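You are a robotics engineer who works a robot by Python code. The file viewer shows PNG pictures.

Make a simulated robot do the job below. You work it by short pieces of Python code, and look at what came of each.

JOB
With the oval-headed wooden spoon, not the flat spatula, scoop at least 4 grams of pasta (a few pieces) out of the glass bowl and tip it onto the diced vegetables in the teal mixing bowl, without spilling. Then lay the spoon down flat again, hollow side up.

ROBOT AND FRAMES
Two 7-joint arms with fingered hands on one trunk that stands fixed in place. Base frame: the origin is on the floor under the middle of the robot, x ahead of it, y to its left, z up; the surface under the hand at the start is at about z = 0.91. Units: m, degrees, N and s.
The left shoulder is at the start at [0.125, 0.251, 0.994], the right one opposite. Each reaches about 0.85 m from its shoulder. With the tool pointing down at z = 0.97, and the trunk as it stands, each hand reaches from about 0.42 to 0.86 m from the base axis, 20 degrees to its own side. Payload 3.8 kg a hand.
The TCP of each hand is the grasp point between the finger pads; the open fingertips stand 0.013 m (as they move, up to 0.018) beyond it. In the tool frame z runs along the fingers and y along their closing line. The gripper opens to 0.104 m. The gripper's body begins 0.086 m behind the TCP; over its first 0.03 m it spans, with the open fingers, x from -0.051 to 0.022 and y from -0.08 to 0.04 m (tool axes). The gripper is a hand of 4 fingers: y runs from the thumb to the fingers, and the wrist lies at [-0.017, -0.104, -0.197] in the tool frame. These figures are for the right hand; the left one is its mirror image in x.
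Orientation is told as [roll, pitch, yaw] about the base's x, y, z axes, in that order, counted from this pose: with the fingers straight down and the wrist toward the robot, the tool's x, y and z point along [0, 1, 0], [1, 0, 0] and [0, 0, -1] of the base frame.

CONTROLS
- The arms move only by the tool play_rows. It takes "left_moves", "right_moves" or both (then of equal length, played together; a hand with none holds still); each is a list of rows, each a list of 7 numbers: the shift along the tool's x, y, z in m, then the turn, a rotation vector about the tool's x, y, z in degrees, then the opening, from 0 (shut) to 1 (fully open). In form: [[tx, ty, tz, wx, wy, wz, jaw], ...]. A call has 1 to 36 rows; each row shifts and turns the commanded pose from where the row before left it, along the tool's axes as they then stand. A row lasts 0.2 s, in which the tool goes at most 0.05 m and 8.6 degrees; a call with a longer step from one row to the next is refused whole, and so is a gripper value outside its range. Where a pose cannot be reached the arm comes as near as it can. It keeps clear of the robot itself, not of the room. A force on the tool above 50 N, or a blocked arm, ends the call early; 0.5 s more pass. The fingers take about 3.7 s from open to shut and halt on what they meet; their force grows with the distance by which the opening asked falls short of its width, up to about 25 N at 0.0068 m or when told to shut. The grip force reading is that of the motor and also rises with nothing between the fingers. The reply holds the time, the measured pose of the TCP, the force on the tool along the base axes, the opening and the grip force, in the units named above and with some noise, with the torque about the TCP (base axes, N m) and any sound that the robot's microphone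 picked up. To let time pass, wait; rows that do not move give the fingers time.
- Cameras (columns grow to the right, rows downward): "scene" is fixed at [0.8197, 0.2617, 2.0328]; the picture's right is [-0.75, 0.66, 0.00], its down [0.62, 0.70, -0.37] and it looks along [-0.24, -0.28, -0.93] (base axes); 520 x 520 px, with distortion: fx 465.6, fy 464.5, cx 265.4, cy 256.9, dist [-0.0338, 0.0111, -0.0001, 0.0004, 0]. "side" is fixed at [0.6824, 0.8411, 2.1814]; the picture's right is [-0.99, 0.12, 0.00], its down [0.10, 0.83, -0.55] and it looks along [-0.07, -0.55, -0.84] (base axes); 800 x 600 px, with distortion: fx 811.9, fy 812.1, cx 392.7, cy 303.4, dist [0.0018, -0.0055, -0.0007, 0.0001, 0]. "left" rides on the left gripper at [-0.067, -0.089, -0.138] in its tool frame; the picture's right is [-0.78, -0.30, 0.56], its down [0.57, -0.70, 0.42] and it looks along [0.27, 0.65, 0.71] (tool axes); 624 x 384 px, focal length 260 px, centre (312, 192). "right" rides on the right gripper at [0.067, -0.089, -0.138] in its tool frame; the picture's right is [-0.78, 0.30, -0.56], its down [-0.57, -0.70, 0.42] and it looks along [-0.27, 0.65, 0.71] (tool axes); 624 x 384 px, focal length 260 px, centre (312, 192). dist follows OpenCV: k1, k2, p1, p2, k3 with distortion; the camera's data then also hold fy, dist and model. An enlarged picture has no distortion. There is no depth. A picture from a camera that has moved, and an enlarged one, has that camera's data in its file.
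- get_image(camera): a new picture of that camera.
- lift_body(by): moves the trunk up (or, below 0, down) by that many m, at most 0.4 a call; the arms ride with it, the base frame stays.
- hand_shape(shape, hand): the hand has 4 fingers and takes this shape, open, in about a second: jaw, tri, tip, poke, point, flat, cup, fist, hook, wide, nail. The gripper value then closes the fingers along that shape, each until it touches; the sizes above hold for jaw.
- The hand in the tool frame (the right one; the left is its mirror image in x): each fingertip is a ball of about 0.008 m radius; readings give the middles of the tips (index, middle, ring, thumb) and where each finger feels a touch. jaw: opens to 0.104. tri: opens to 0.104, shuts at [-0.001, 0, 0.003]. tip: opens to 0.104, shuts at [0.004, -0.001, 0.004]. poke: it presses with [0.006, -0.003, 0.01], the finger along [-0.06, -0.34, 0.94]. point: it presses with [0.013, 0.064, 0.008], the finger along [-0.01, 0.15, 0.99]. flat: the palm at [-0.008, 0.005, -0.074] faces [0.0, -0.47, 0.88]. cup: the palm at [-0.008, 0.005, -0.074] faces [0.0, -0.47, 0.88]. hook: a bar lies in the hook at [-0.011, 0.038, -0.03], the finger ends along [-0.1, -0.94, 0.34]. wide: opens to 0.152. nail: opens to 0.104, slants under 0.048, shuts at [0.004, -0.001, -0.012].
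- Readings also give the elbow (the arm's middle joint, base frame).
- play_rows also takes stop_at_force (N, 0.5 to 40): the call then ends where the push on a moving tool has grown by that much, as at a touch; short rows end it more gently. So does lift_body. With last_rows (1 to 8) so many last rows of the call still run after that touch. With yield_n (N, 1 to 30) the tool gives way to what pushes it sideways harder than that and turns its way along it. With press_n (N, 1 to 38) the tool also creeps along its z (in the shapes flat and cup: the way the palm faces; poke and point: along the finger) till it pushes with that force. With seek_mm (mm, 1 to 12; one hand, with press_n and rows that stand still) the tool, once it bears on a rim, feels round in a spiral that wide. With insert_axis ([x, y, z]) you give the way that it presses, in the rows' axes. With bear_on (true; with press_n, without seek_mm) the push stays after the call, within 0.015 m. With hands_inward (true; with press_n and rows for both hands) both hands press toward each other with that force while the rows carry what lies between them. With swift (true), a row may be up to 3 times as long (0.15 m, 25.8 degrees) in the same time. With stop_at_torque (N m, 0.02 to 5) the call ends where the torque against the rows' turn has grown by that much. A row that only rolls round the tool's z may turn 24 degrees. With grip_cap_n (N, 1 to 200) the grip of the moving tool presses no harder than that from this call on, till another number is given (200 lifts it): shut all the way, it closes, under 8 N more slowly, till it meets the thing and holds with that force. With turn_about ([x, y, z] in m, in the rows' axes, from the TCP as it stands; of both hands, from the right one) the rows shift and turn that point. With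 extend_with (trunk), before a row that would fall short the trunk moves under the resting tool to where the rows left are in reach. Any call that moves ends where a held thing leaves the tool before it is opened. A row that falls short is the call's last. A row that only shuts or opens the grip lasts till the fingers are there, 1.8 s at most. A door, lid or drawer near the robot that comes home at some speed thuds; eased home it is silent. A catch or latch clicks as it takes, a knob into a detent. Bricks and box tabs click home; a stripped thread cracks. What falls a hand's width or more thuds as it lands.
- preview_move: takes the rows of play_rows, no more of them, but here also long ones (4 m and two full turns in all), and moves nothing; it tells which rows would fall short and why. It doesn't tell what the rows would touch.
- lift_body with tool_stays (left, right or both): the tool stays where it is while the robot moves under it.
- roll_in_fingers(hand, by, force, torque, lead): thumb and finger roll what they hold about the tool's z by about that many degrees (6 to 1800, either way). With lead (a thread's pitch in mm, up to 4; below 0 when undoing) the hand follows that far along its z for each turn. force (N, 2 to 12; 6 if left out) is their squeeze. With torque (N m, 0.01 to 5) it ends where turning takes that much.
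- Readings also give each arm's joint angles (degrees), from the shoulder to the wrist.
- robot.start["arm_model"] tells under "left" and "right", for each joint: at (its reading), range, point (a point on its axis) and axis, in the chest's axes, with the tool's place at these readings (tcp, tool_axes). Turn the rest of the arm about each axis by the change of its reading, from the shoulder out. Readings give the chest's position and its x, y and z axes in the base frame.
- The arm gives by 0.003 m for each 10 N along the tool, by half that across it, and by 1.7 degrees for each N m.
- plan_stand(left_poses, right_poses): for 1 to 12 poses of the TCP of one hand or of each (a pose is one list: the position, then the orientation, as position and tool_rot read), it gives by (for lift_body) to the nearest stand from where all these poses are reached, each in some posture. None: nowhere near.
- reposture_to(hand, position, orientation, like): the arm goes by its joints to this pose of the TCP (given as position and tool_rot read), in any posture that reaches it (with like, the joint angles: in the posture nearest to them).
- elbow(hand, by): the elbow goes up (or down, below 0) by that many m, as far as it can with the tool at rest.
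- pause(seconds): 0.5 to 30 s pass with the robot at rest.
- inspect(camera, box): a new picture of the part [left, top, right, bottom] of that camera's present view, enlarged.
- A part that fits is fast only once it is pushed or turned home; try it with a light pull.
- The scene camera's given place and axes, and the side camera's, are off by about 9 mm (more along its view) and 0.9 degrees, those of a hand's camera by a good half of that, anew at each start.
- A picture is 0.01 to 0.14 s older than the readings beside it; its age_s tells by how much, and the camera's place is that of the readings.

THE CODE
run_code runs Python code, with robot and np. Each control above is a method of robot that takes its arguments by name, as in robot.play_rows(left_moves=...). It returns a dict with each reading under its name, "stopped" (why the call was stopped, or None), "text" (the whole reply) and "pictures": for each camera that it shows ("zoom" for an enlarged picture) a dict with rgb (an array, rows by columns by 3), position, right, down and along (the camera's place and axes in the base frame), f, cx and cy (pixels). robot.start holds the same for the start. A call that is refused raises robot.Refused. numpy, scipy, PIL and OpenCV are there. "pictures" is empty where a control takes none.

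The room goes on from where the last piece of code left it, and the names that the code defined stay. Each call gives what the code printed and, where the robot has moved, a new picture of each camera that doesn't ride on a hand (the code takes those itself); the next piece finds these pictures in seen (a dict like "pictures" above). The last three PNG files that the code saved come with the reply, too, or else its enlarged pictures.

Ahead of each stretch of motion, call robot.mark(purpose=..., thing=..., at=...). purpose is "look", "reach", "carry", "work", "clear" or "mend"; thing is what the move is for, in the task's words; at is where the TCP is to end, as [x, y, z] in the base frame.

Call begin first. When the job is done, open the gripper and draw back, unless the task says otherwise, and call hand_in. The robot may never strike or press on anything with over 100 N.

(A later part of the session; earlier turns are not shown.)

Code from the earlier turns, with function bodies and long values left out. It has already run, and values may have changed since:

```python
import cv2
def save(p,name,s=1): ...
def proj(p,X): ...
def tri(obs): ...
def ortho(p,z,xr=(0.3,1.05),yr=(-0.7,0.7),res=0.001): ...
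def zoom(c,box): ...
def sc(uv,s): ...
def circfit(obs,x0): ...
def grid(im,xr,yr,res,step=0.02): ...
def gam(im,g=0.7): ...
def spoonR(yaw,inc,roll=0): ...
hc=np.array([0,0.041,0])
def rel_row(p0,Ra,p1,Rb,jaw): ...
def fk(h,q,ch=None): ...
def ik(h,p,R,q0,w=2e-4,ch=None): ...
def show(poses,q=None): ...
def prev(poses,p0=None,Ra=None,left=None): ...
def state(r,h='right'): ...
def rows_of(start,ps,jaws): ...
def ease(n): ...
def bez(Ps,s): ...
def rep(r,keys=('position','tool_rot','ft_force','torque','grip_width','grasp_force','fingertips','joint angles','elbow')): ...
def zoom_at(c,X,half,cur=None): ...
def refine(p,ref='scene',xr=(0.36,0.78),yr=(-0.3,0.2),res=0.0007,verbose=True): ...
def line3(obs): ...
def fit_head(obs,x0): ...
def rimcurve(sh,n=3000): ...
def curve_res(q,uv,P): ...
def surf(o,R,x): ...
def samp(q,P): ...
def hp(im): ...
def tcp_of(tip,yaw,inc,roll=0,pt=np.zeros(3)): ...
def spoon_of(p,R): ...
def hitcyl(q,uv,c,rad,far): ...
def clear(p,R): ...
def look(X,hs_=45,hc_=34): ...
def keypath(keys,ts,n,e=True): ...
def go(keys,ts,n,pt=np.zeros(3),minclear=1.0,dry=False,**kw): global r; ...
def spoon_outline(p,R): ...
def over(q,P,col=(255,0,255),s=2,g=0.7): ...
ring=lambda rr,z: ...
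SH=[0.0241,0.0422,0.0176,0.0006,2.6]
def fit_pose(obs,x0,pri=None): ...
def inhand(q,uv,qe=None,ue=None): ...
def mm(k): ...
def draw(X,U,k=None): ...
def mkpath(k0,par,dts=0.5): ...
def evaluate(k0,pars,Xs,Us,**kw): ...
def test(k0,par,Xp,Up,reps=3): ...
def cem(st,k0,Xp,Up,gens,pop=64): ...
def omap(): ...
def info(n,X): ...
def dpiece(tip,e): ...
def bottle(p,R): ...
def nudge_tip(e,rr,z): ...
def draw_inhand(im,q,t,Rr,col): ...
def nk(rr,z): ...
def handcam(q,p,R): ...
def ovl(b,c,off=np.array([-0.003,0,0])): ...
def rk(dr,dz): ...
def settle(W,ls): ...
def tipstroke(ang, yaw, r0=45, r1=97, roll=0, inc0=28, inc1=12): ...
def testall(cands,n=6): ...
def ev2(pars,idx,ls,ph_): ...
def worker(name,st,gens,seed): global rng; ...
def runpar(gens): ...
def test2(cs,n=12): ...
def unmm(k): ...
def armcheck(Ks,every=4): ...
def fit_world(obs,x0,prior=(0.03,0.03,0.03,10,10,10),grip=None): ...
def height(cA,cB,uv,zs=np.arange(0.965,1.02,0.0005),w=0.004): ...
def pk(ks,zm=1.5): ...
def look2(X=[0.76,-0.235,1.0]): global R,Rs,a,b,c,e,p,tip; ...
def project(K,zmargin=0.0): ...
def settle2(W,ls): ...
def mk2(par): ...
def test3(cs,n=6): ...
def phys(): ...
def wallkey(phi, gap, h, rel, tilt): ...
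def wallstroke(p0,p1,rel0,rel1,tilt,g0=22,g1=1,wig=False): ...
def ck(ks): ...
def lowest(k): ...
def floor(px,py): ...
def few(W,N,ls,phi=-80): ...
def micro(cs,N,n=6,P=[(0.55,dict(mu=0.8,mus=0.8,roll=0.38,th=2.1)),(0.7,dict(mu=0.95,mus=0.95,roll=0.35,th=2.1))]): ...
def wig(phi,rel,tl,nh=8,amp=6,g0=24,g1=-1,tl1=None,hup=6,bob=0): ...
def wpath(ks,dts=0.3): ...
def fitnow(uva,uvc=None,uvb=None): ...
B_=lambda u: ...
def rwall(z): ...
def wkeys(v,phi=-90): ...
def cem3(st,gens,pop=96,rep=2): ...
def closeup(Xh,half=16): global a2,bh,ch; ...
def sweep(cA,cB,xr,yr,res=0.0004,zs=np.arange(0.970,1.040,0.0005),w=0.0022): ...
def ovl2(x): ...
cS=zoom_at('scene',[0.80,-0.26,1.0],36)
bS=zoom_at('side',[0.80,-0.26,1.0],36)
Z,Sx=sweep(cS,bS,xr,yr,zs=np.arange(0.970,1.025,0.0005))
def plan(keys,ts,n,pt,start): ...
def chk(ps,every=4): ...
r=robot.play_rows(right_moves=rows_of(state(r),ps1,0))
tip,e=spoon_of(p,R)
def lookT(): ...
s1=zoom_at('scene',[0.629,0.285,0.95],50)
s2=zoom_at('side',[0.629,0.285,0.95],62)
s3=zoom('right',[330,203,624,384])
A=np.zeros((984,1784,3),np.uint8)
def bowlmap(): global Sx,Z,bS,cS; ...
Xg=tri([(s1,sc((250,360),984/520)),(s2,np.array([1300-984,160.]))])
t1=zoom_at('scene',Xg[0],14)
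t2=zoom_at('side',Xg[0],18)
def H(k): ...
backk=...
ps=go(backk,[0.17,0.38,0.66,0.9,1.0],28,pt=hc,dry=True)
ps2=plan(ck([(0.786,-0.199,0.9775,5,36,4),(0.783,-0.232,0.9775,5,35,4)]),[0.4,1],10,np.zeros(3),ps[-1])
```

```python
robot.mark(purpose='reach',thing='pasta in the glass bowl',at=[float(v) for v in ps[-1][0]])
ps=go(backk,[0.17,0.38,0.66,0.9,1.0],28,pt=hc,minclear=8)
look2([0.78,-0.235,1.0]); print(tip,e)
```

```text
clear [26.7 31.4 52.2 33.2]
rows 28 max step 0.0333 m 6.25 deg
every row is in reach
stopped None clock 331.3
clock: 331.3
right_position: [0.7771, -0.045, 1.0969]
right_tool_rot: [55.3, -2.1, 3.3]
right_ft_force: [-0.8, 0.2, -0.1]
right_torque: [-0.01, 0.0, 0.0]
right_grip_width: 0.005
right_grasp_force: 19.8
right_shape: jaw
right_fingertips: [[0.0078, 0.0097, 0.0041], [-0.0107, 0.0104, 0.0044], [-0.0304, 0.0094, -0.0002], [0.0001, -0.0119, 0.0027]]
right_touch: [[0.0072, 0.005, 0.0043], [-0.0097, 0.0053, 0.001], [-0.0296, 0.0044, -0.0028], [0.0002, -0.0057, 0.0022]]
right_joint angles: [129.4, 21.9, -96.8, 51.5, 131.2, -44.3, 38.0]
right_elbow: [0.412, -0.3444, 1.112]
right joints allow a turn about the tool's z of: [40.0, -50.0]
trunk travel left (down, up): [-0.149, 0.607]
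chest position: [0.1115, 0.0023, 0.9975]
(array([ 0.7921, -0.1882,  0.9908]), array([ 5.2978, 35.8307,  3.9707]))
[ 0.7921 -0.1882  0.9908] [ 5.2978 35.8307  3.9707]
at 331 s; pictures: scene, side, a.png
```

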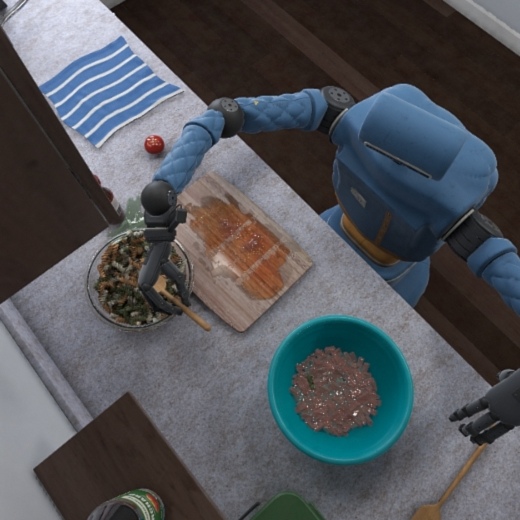

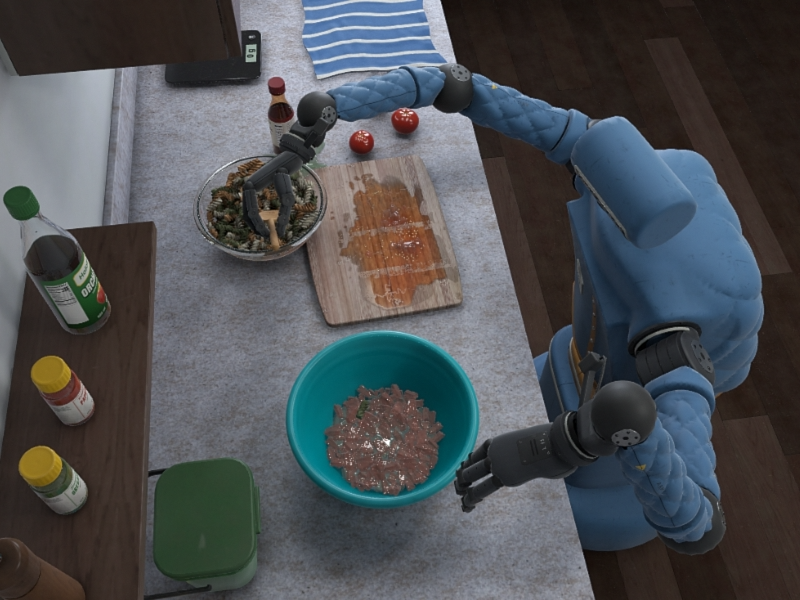

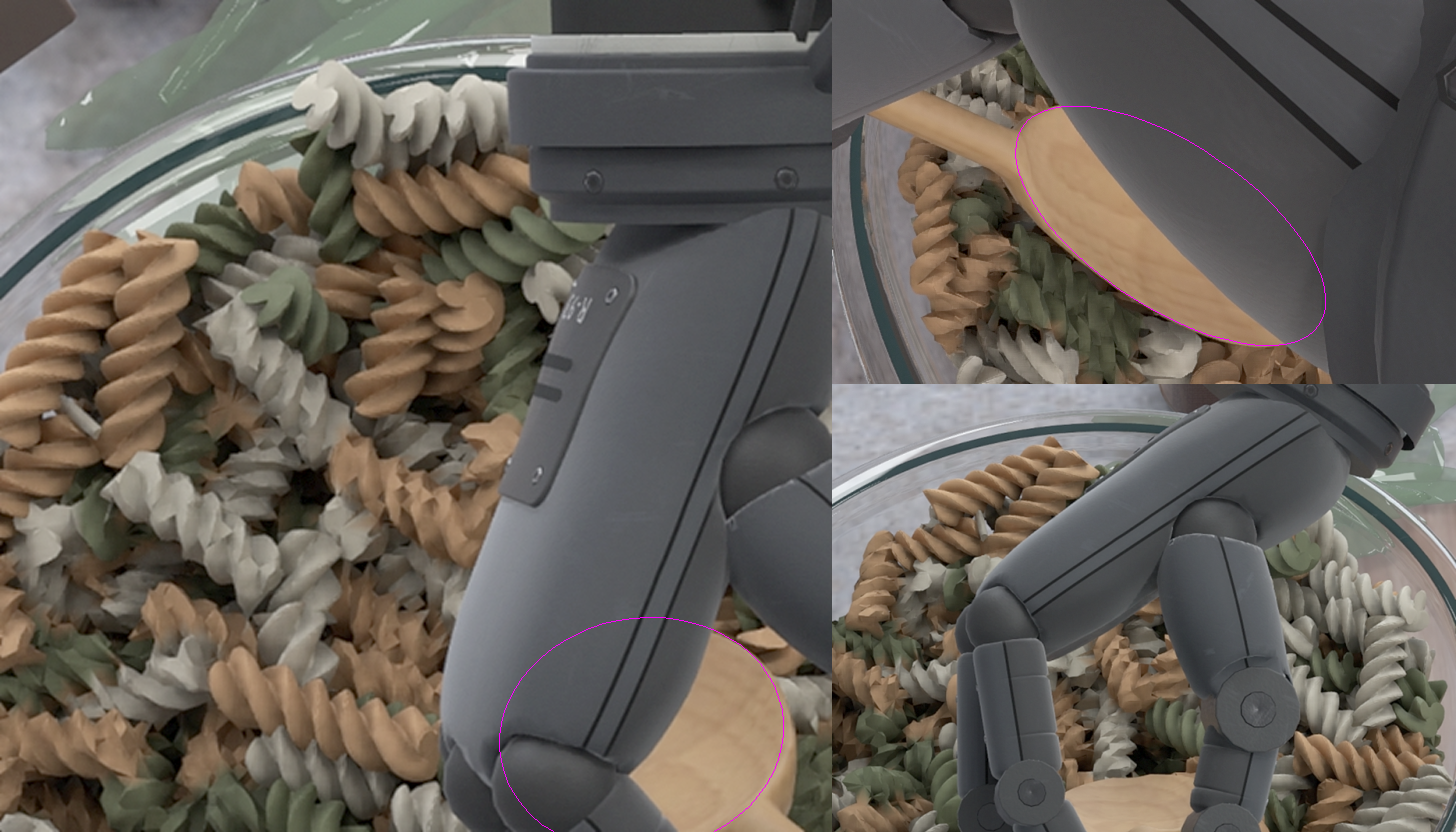

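```python
keys=ck([(0.786,-0.199,0.9775,5,36,4),(0.783,-0.229,0.9765,5,35,4)])
pe,_=tcp_of(keys[-1][:3],*keys[-1][3:]); robot.mark(purpose='work',thing='pasta in the glass bowl',at=[float(v) for v in pe])
ps=go(keys,[0.4,1.0],11,stop_at_force=4)
look2([0.78,-0.235,1.0]); print(tip,e); closeup([0.785,-0.222,0.99],18)
```

```text
clear [ 36.7 166.6  38.4 202.1]
rows 11 max step 0.0051 m 0.21 deg
every row is in reach
stopped None clock 333.8
clock: 333.8
right_position: [0.7688, -0.0837, 1.0801]
right_tool_rot: [54.9, -2.0, 2.6]
right_ft_force: [0.6, 1.9, -0.1]
right_torque: [0.01, -0.01, 0.04]
right_grip_width: 0.005
right_grasp_force: 19.8
right_shape: jaw
right_fingertips: [[0.0078, 0.0097, 0.0041], [-0.0114, 0.009, 0.0049], [-0.0304, 0.0094, -0.0002], [0.0001, -0.0119, 0.0027]]
right_touch: [[0.008, 0.0045, 0.0042], [-0.0108, 0.0043, 0.0007], [-0.0286, 0.0044, -0.0044], [0.0017, -0.0057, 0.0023]]
right_joint angles: [128.4, 28.9, -96.4, 58.7, 129.1, -43.5, 38.4]
right_elbow: [0.4015, -0.3806, 1.0991]
right joints allow a turn about the tool's z of: [50.0, -50.0]
trunk travel left (down, up): [-0.149, 0.607]
chest position: [0.1113, 0.0022, 0.9975]
(array([ 0.7818, -0.2278,  0.975 ]), array([ 4.5021, 35.4346,  3.831 ]))
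[ 0.7818 -0.2278  0.975 ] [ 4.5021 35.4346  3.831 ]
at 335 s; pictures: scene, side, a.png, c.png
```

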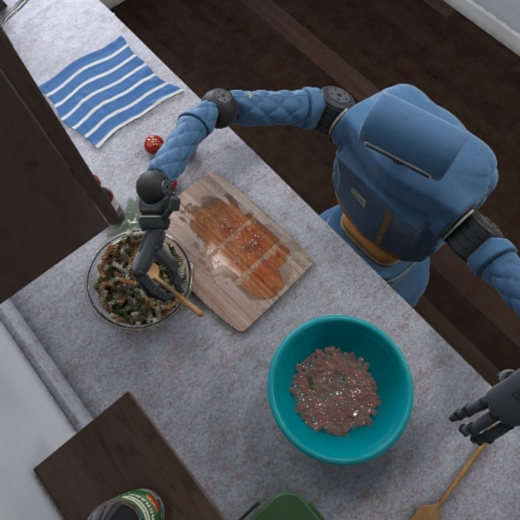

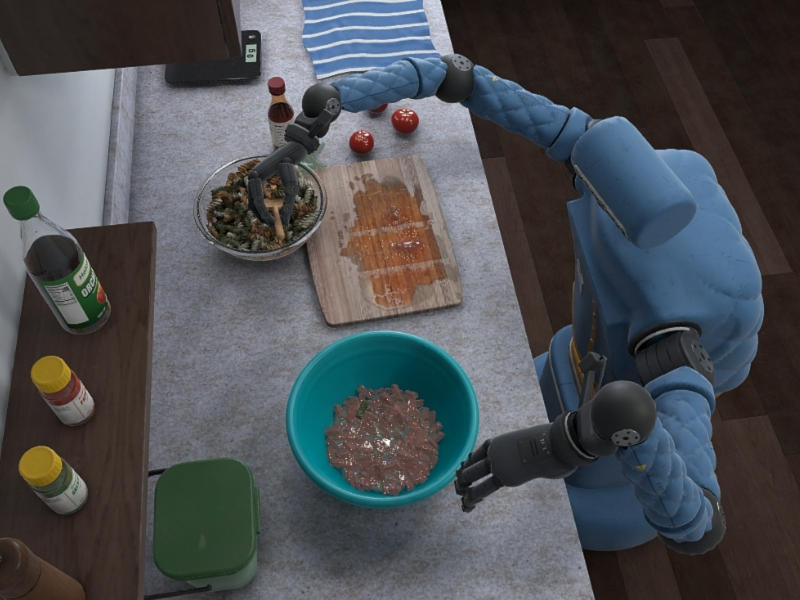

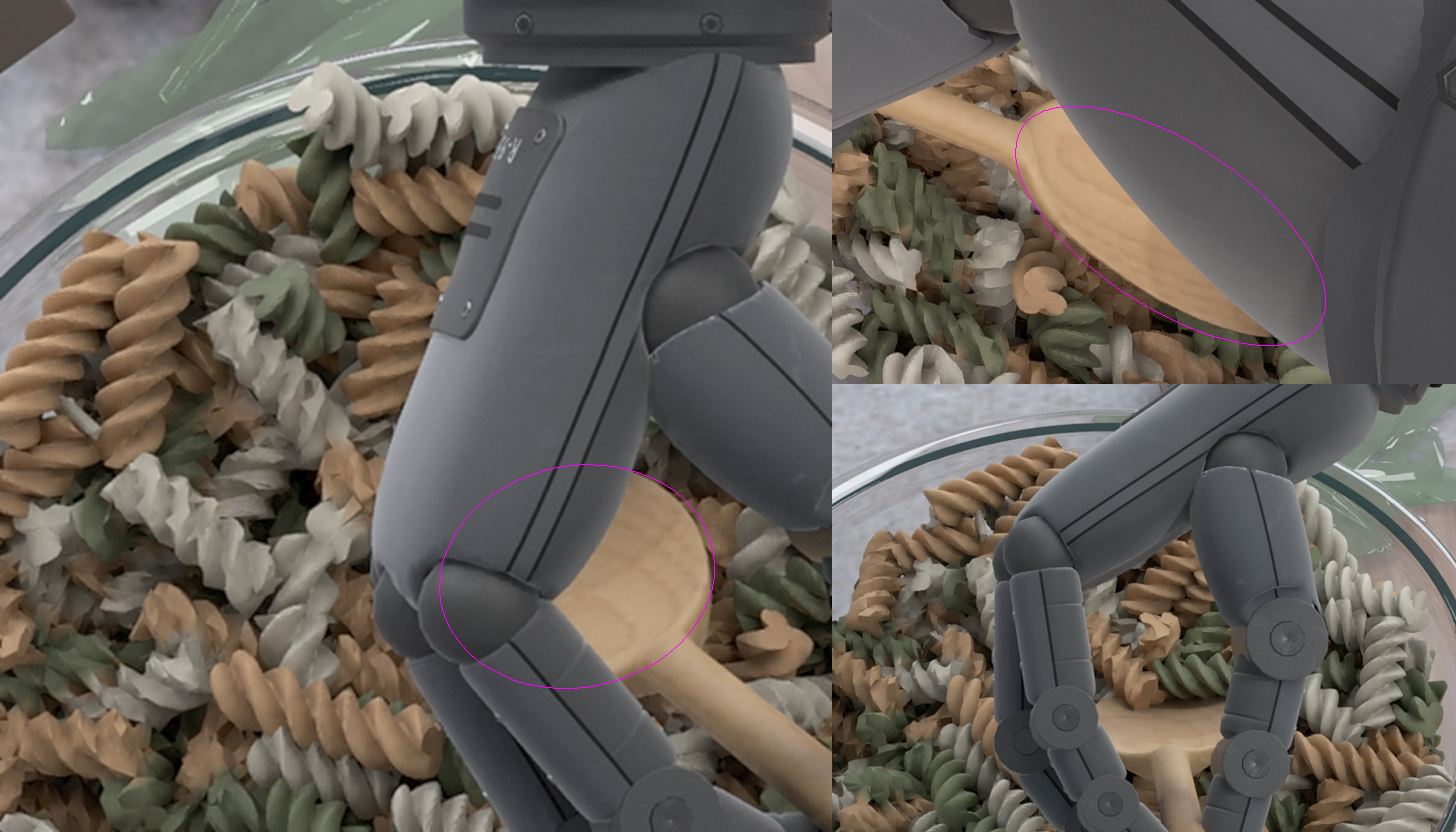

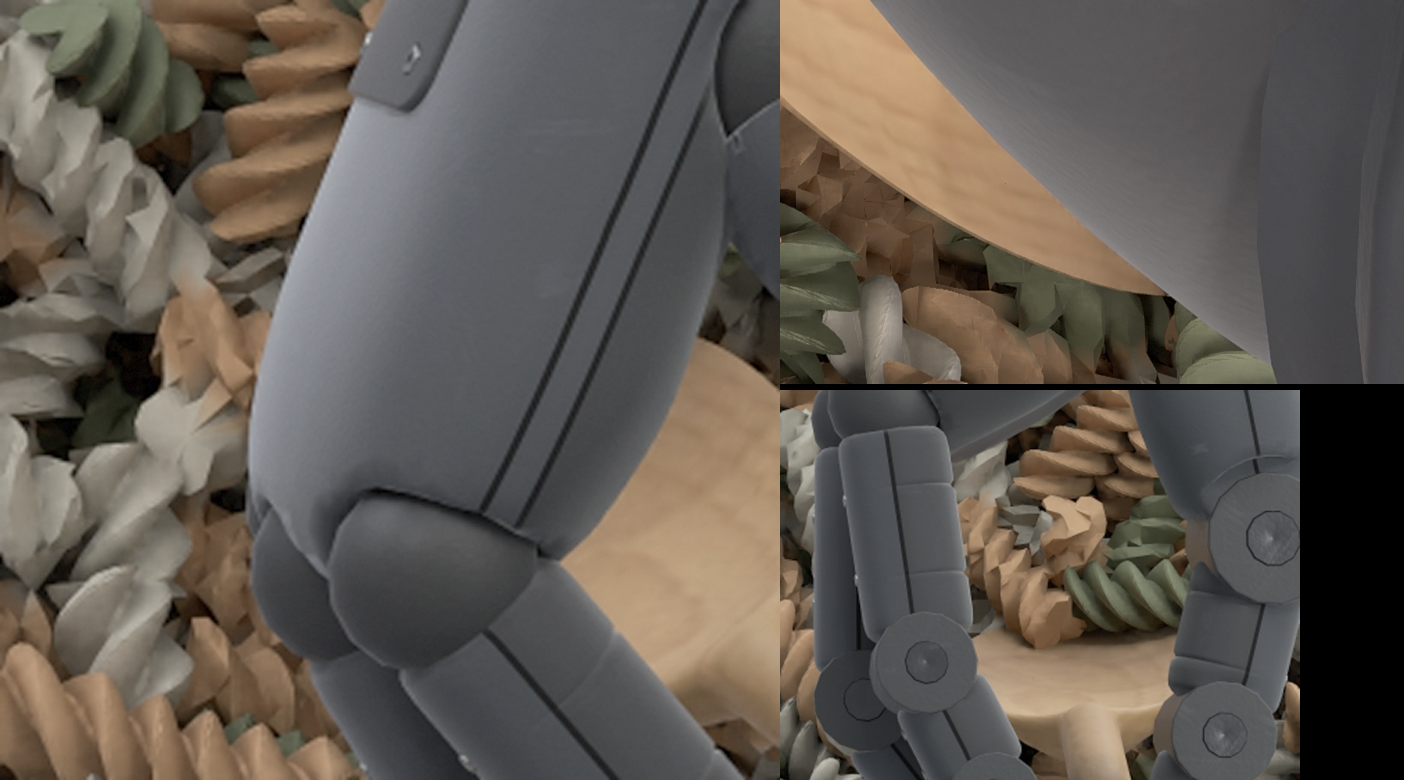

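```python
keys=ck([(0.780,-0.237,0.9755,5,34,4),(0.781,-0.246,0.9765,6,32,4)])
ps=go(keys,[0.5,1.0],6,stop_at_force=3)
look2([0.78,-0.245,1.0]); print(tip,e); closeup([0.785,-0.238,0.99],20)
```

```text
clear [ 50.  179.3  42.1 231.2]
rows 6 max step 0.0031 m 0.82 deg
every row is in reach
stopped None clock 339.7
clock: 339.7
right_position: [0.767, -0.0957, 1.0734]
right_tool_rot: [51.7, -2.4, 4.3]
right_ft_force: [-0.2, 1.5, 1.0]
right_torque: [0.01, -0.01, 0.02]
right_grip_width: 0.0039
right_grasp_force: 20.3
right_shape: jaw
right_fingertips: [[0.0078, 0.0097, 0.0041], [-0.0114, 0.0104, 0.0041], [-0.0304, 0.0094, -0.0002], [0.0001, -0.0119, 0.0027]]
right_touch: [[0.0072, 0.0049, 0.0042], [-0.01, 0.0054, 0.0009], [-0.0293, 0.0053, -0.0039], [-0.0008, -0.0058, 0.0036]]
right_joint angles: [128.3, 29.5, -95.8, 57.9, 128.5, -46.4, 34.9]
right_elbow: [0.3996, -0.3845, 1.1014]
right joints allow a turn about the tool's z of: [50.0, -50.0]
trunk travel left (down, up): [-0.149, 0.607]
chest position: [0.1113, 0.0023, 0.9975]
(array([ 0.7851, -0.245 ,  0.9766]), array([ 6.2746, 32.2253,  4.1819]))
[ 0.7851 -0.245   0.9766] [ 6.2746 32.2253  4.1819]
at 341 s; pictures: scene, side, a.png, c.png
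```

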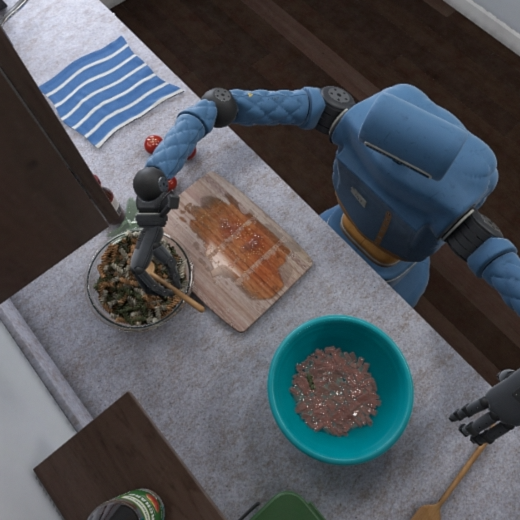

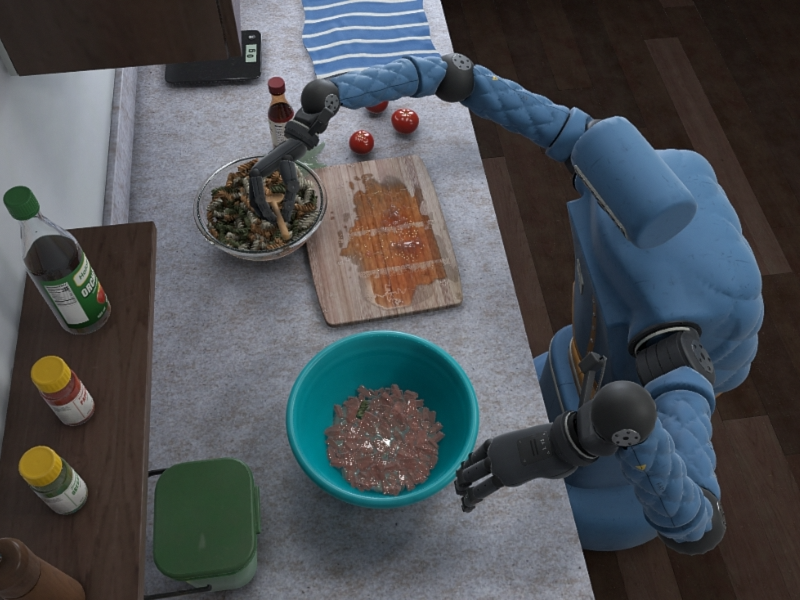

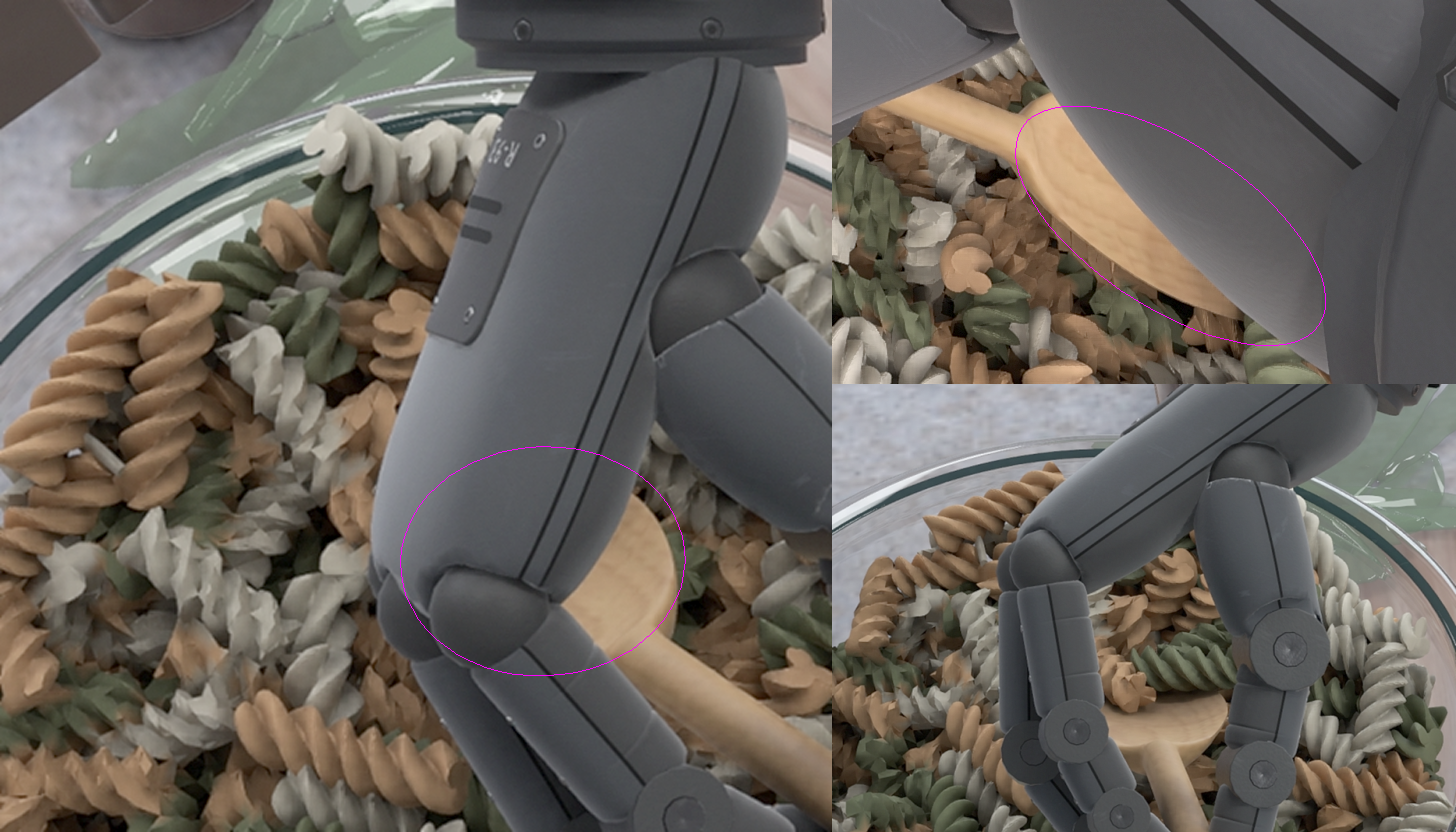

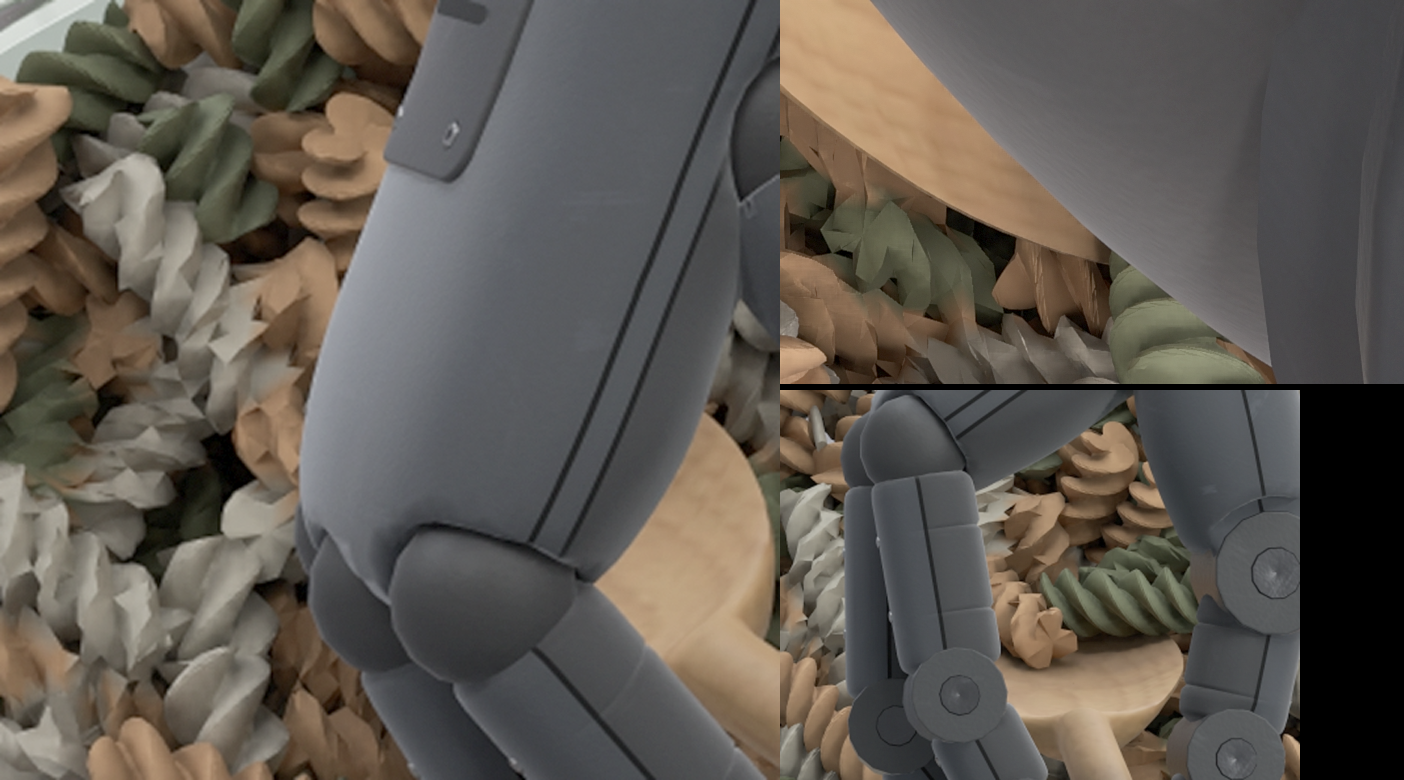

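```python
x_=fitnow([(1035,98),(1054,93),(1035,192),(1062,225),(1100,256),(1150,285),(1200,307),(1240,319)],[(635,497),(660,525),(674,565)],[(1228,712),(1220,696),(1212,733),(1180,744),(1130,744)])
print(tip,e); ovl2(x_)
b3=zoom_at('side',[0.783,-0.232,0.99],17); B=cv2.resize(gam(b3['rgb']),None,fx=1.3,fy=1.3,interpolation=cv2.INTER_CUBIC)
P=x_[:3]+(rimcurve(SH)+[0,0.0405,0])@spoonR(*x_[3:]).T; cv2.polylines(B,[np.round((proj(b3,P)+0.5)*1.3).astype(np.int32)],True,(0,255,255),1); save(B,'b.png')
```

```text
true [ 0.7887 -0.2462  0.9813  8.8356 30.5817 10.8967] 1.9 lowest [ 0.7819 -0.2425  0.9753]
[ 0.7851 -0.245   0.9766] [ 6.2746 32.2253  4.1819]
at 344 s; pictures: a.png, b.png
```

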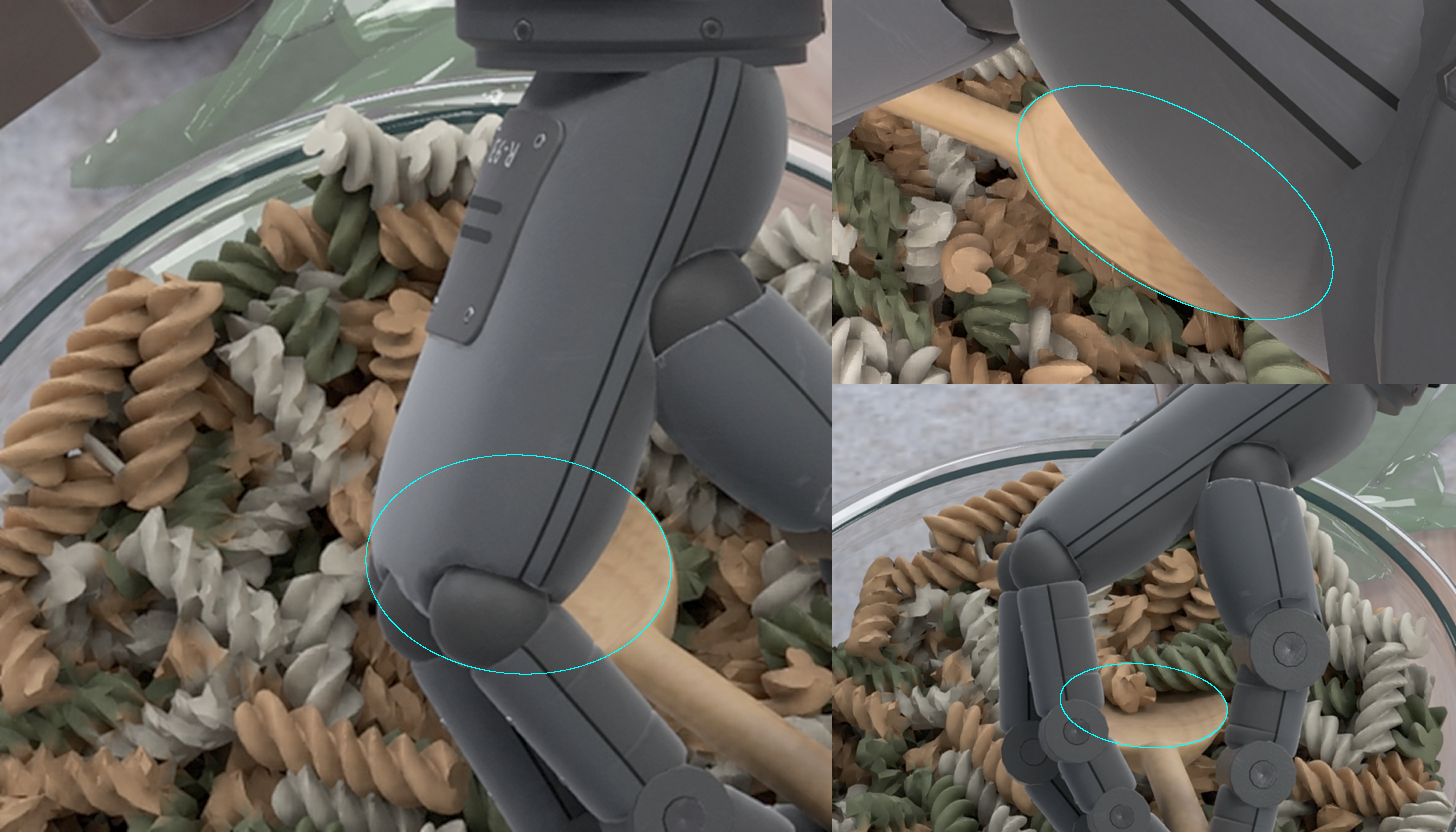

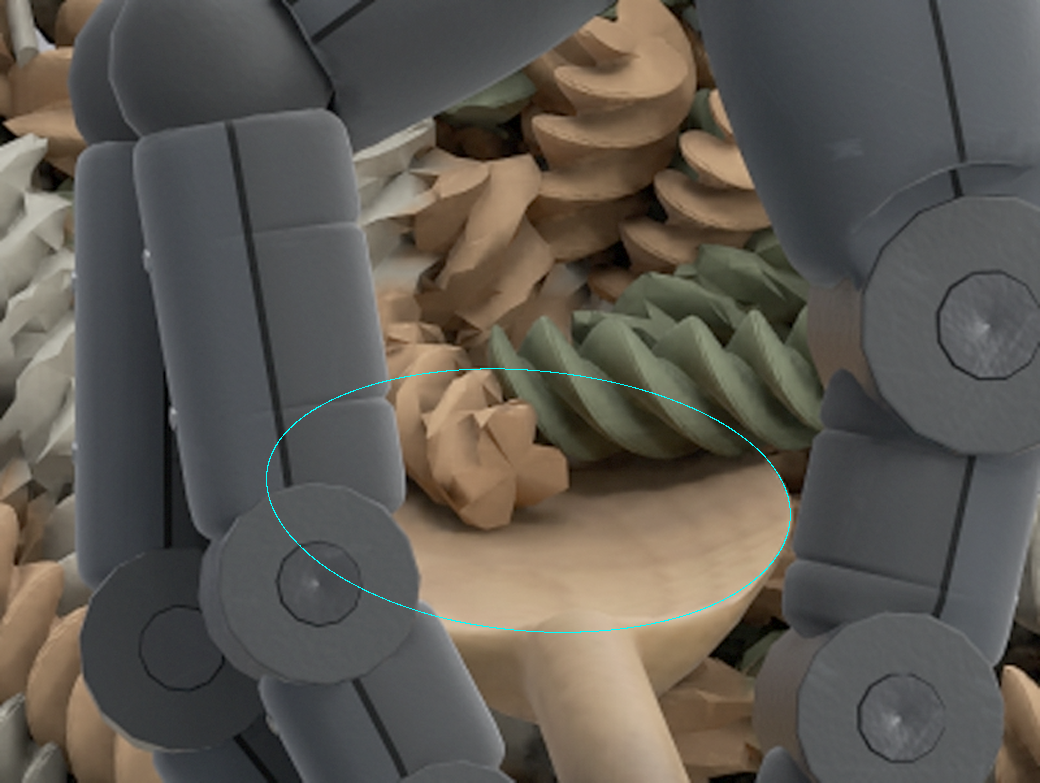

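```python
keys=ck([(0.778,-0.2525,0.978,5,29,4),(0.773,-0.259,0.981,4,25,4)])
ps=go(keys,[0.5,1.0],6,stop_at_force=3)
look2([0.78,-0.25,1.0]); print(tip,e); closeup([0.78,-0.26,0.995],20)
```

```text
clear [ 40.3 162.8  35.3 238.1]
rows 6 max step 0.0034 m 1.59 deg
every row is in reach
stopped None clock 349.0
clock: 349.0
right_position: [0.7631, -0.0986, 1.056]
right_tool_rot: [44.2, -2.6, 2.4]
right_ft_force: [-0.1, 1.7, 0.4]
right_torque: [0.06, 0.02, 0.04]
right_grip_width: 0.0045
right_grasp_force: 20.1
right_shape: jaw
right_fingertips: [[0.0078, 0.0097, 0.0041], [-0.0114, 0.0104, 0.0041], [-0.0299, 0.011, -0.0003], [0.0, -0.0111, 0.0037]]
right_touch: [[0.0072, 0.0067, 0.0037], [-0.0097, 0.0057, 0.001], [-0.0288, 0.0068, -0.0042], [0.001, -0.0063, 0.0032]]
right_joint angles: [132.9, 29.6, -103.3, 62.6, 124.2, -44.9, 39.7]
right_elbow: [0.3896, -0.3844, 1.1203]
right joints allow a turn about the tool's z of: [50.0, -60.0]
trunk travel left (down, up): [-0.149, 0.607]
chest position: [0.1112, 0.0023, 0.9976]
(array([ 0.7761, -0.2598,  0.9796]), array([ 4.0275, 24.7298,  4.1411]))
[ 0.7761 -0.2598  0.9796] [ 4.0275 24.7298  4.1411]
at 350 s; pictures: scene, side, a.png, c.png
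```

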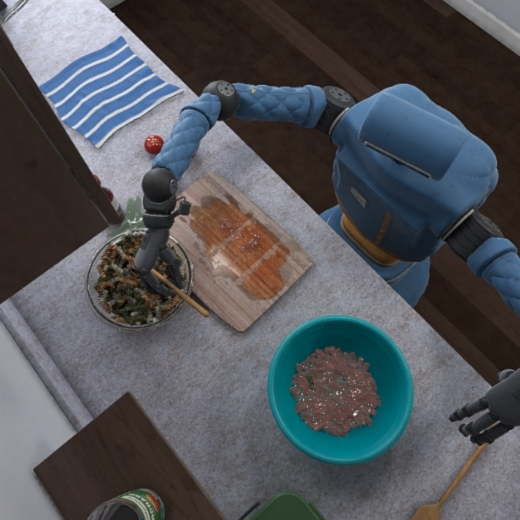

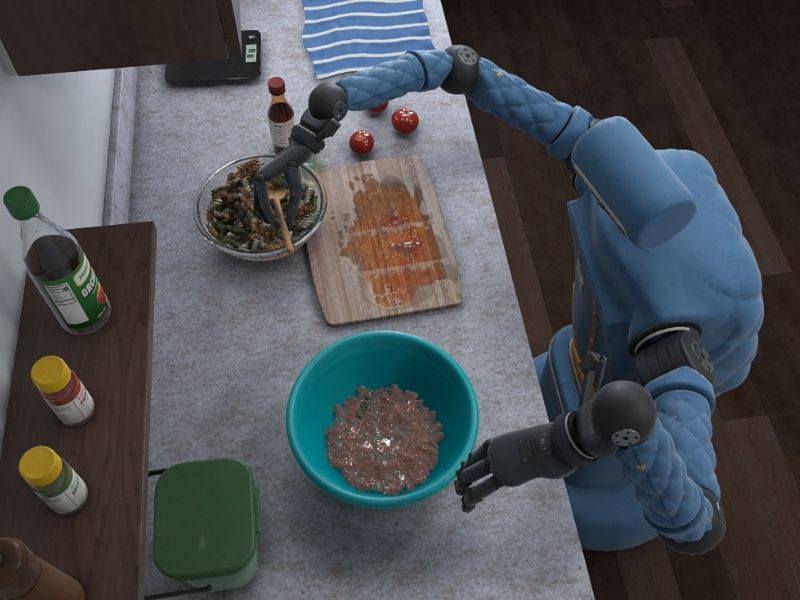

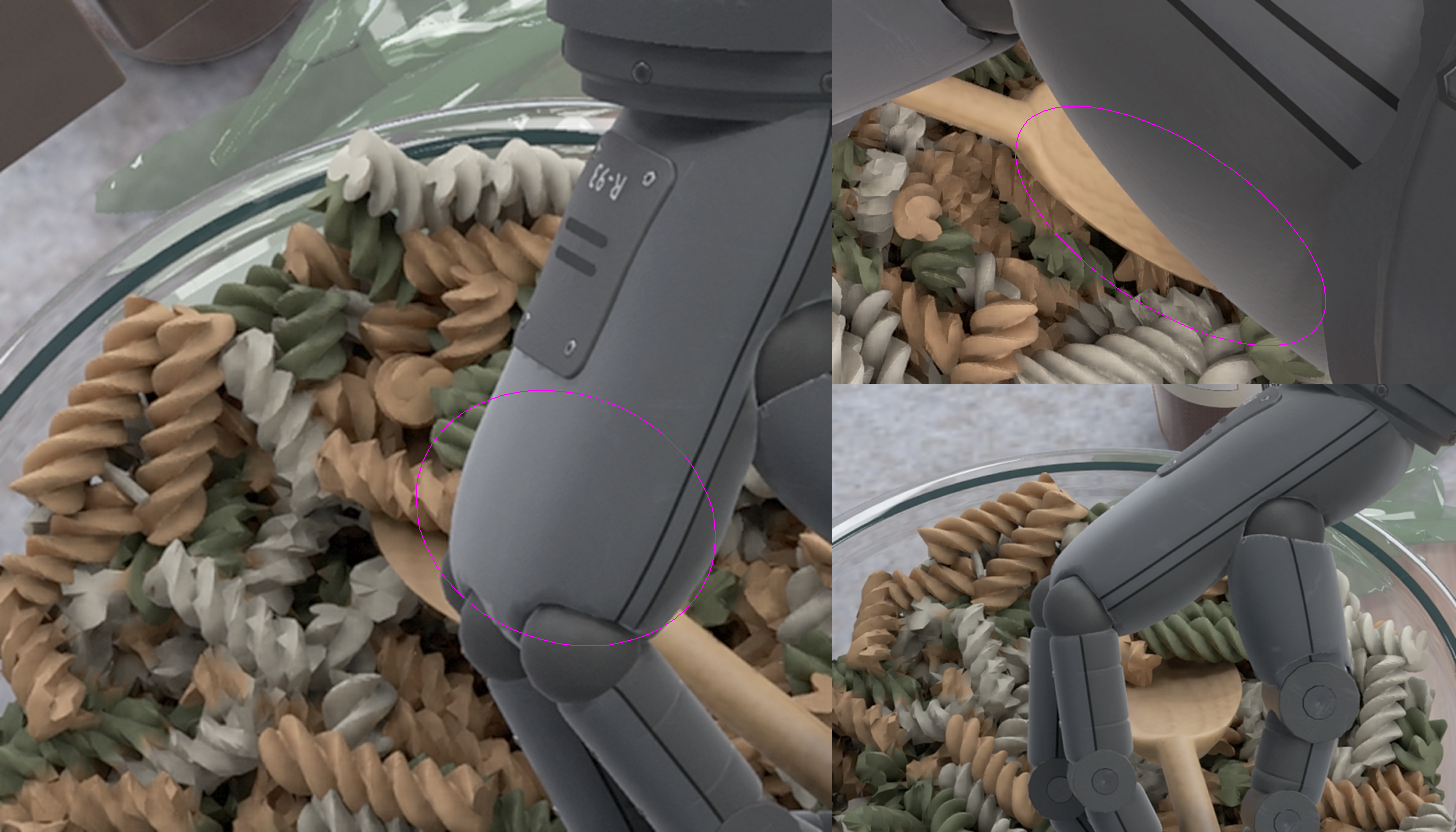

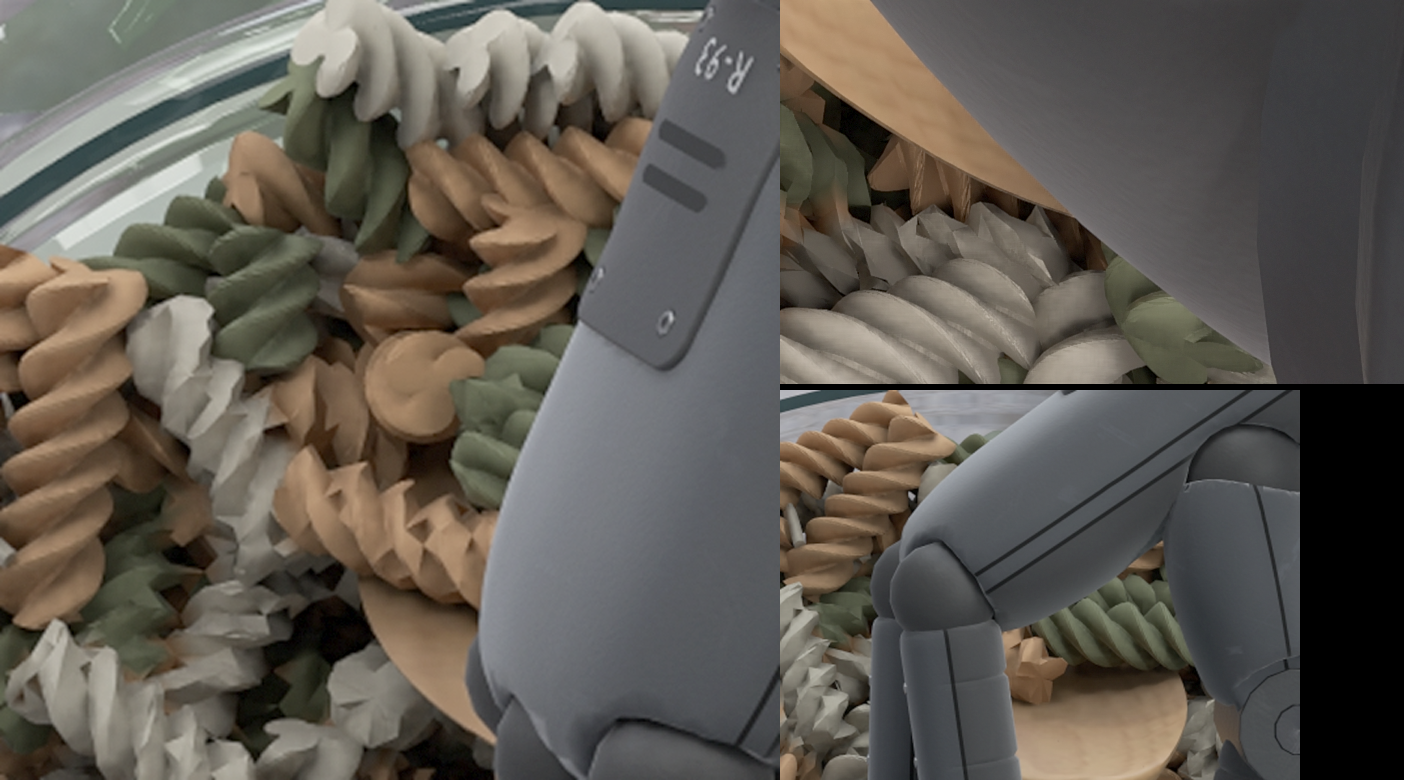

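```python
x_=fitnow([(1030,92),(1045,84),(1035,175),(1062,205),(1100,232),(1150,262),(1205,286)],[(372,520),(385,558),(415,592),(455,622)],[(1241,690),(1238,668),(1228,720),(1195,736),(1145,738)])
print(tip,e); ovl2(x_)
b3=zoom_at('side',[0.78,-0.245,0.995],18); B=cv2.resize(gam(b3['rgb']),None,fx=1.3,fy=1.3,interpolation=cv2.INTER_CUBIC)
P=x_[:3]+(rimcurve(SH)+[0,0.0405,0])@spoonR(*x_[3:]).T; cv2.polylines(B,[np.round((proj(b3,P)+0.5)*1.3).astype(np.int32)],True,(0,255,255),1); save(B,'b.png')
```

```text
true [ 0.7827 -0.2613  0.9906  7.6543 20.958   5.1613] 2.2 lowest [ 0.7791 -0.2579  0.9843]
[ 0.7761 -0.2598  0.9796] [ 4.0275 24.7298  4.1411]
at 353 s; pictures: a.png, b.png
```

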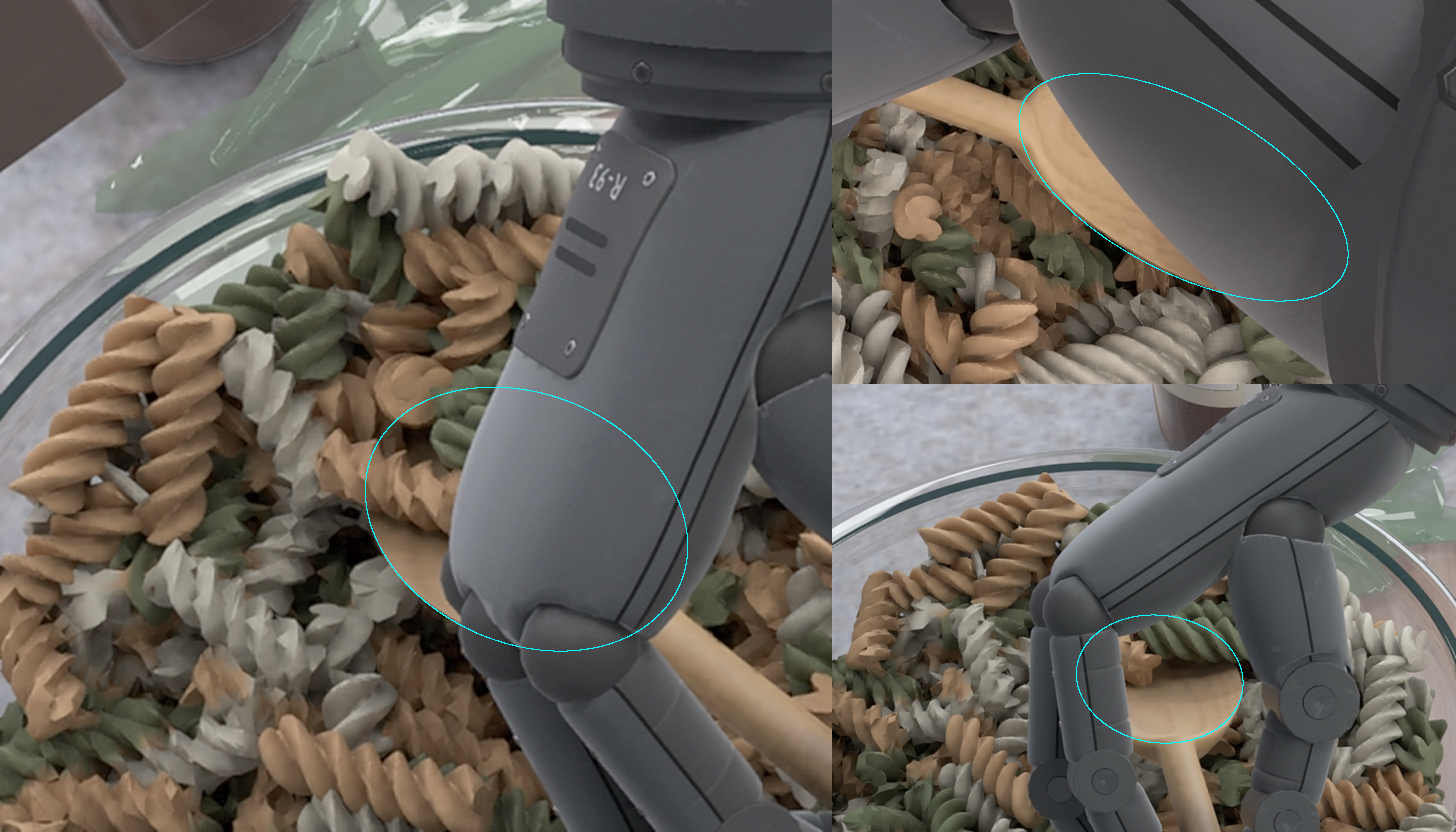

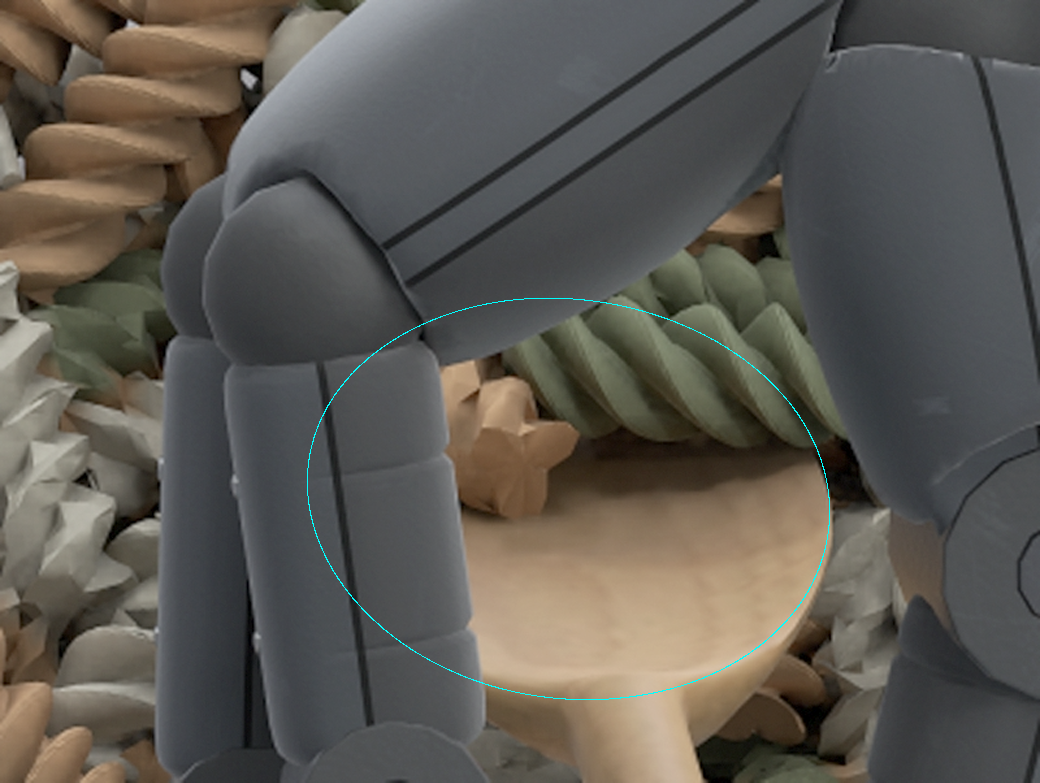

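```python
keys=ck([(0.769,-0.264,0.9825,3,22.5,4),(0.764,-0.268,0.986,2,20,4)])
ps=go(keys,[0.5,1.0],5,stop_at_force=3)
look2([0.775,-0.255,1.0]); print(tip,e); closeup([0.772,-0.272,1.0],20)
```

```text
clear [ 32.2 155.   26.8 238.5]
rows 5 max step 0.0022 m 1.27 deg
every row is in reach
stopped None clock 358.2
clock: 358.2
right_position: [0.7556, -0.1011, 1.0483]
right_tool_rot: [39.4, -2.4, 0.4]
right_ft_force: [1.0, 1.8, 0.2]
right_torque: [0.06, -0.03, 0.1]
right_grip_width: 0.0044
right_grasp_force: 20.7
right_shape: jaw
right_fingertips: [[0.0078, 0.0097, 0.0041], [-0.0116, 0.0105, 0.0043], [-0.0306, 0.0116, 0.0003], [0.0, -0.0111, 0.0037]]
right_touch: [[0.0073, 0.0063, 0.0048], [-0.01, 0.0062, 0.0009], [-0.0294, 0.0072, -0.0045], [0.0012, -0.0056, 0.0033]]
right_joint angles: [136.1, 29.6, -107.3, 66.3, 119.5, -45.0, 45.2]
right_elbow: [0.3864, -0.3847, 1.1313]
right joints allow a turn about the tool's z of: [60.0, -60.0]
trunk travel left (down, up): [-0.149, 0.607]
chest position: [0.1113, 0.0022, 0.9976]
(array([ 0.7622, -0.2685,  0.9857]), array([ 1.6858, 19.941 ,  3.7934]))
[ 0.7622 -0.2685  0.9857] [ 1.6858 19.941   3.7934]
at 359 s; pictures: scene, side, a.png, c.png
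```

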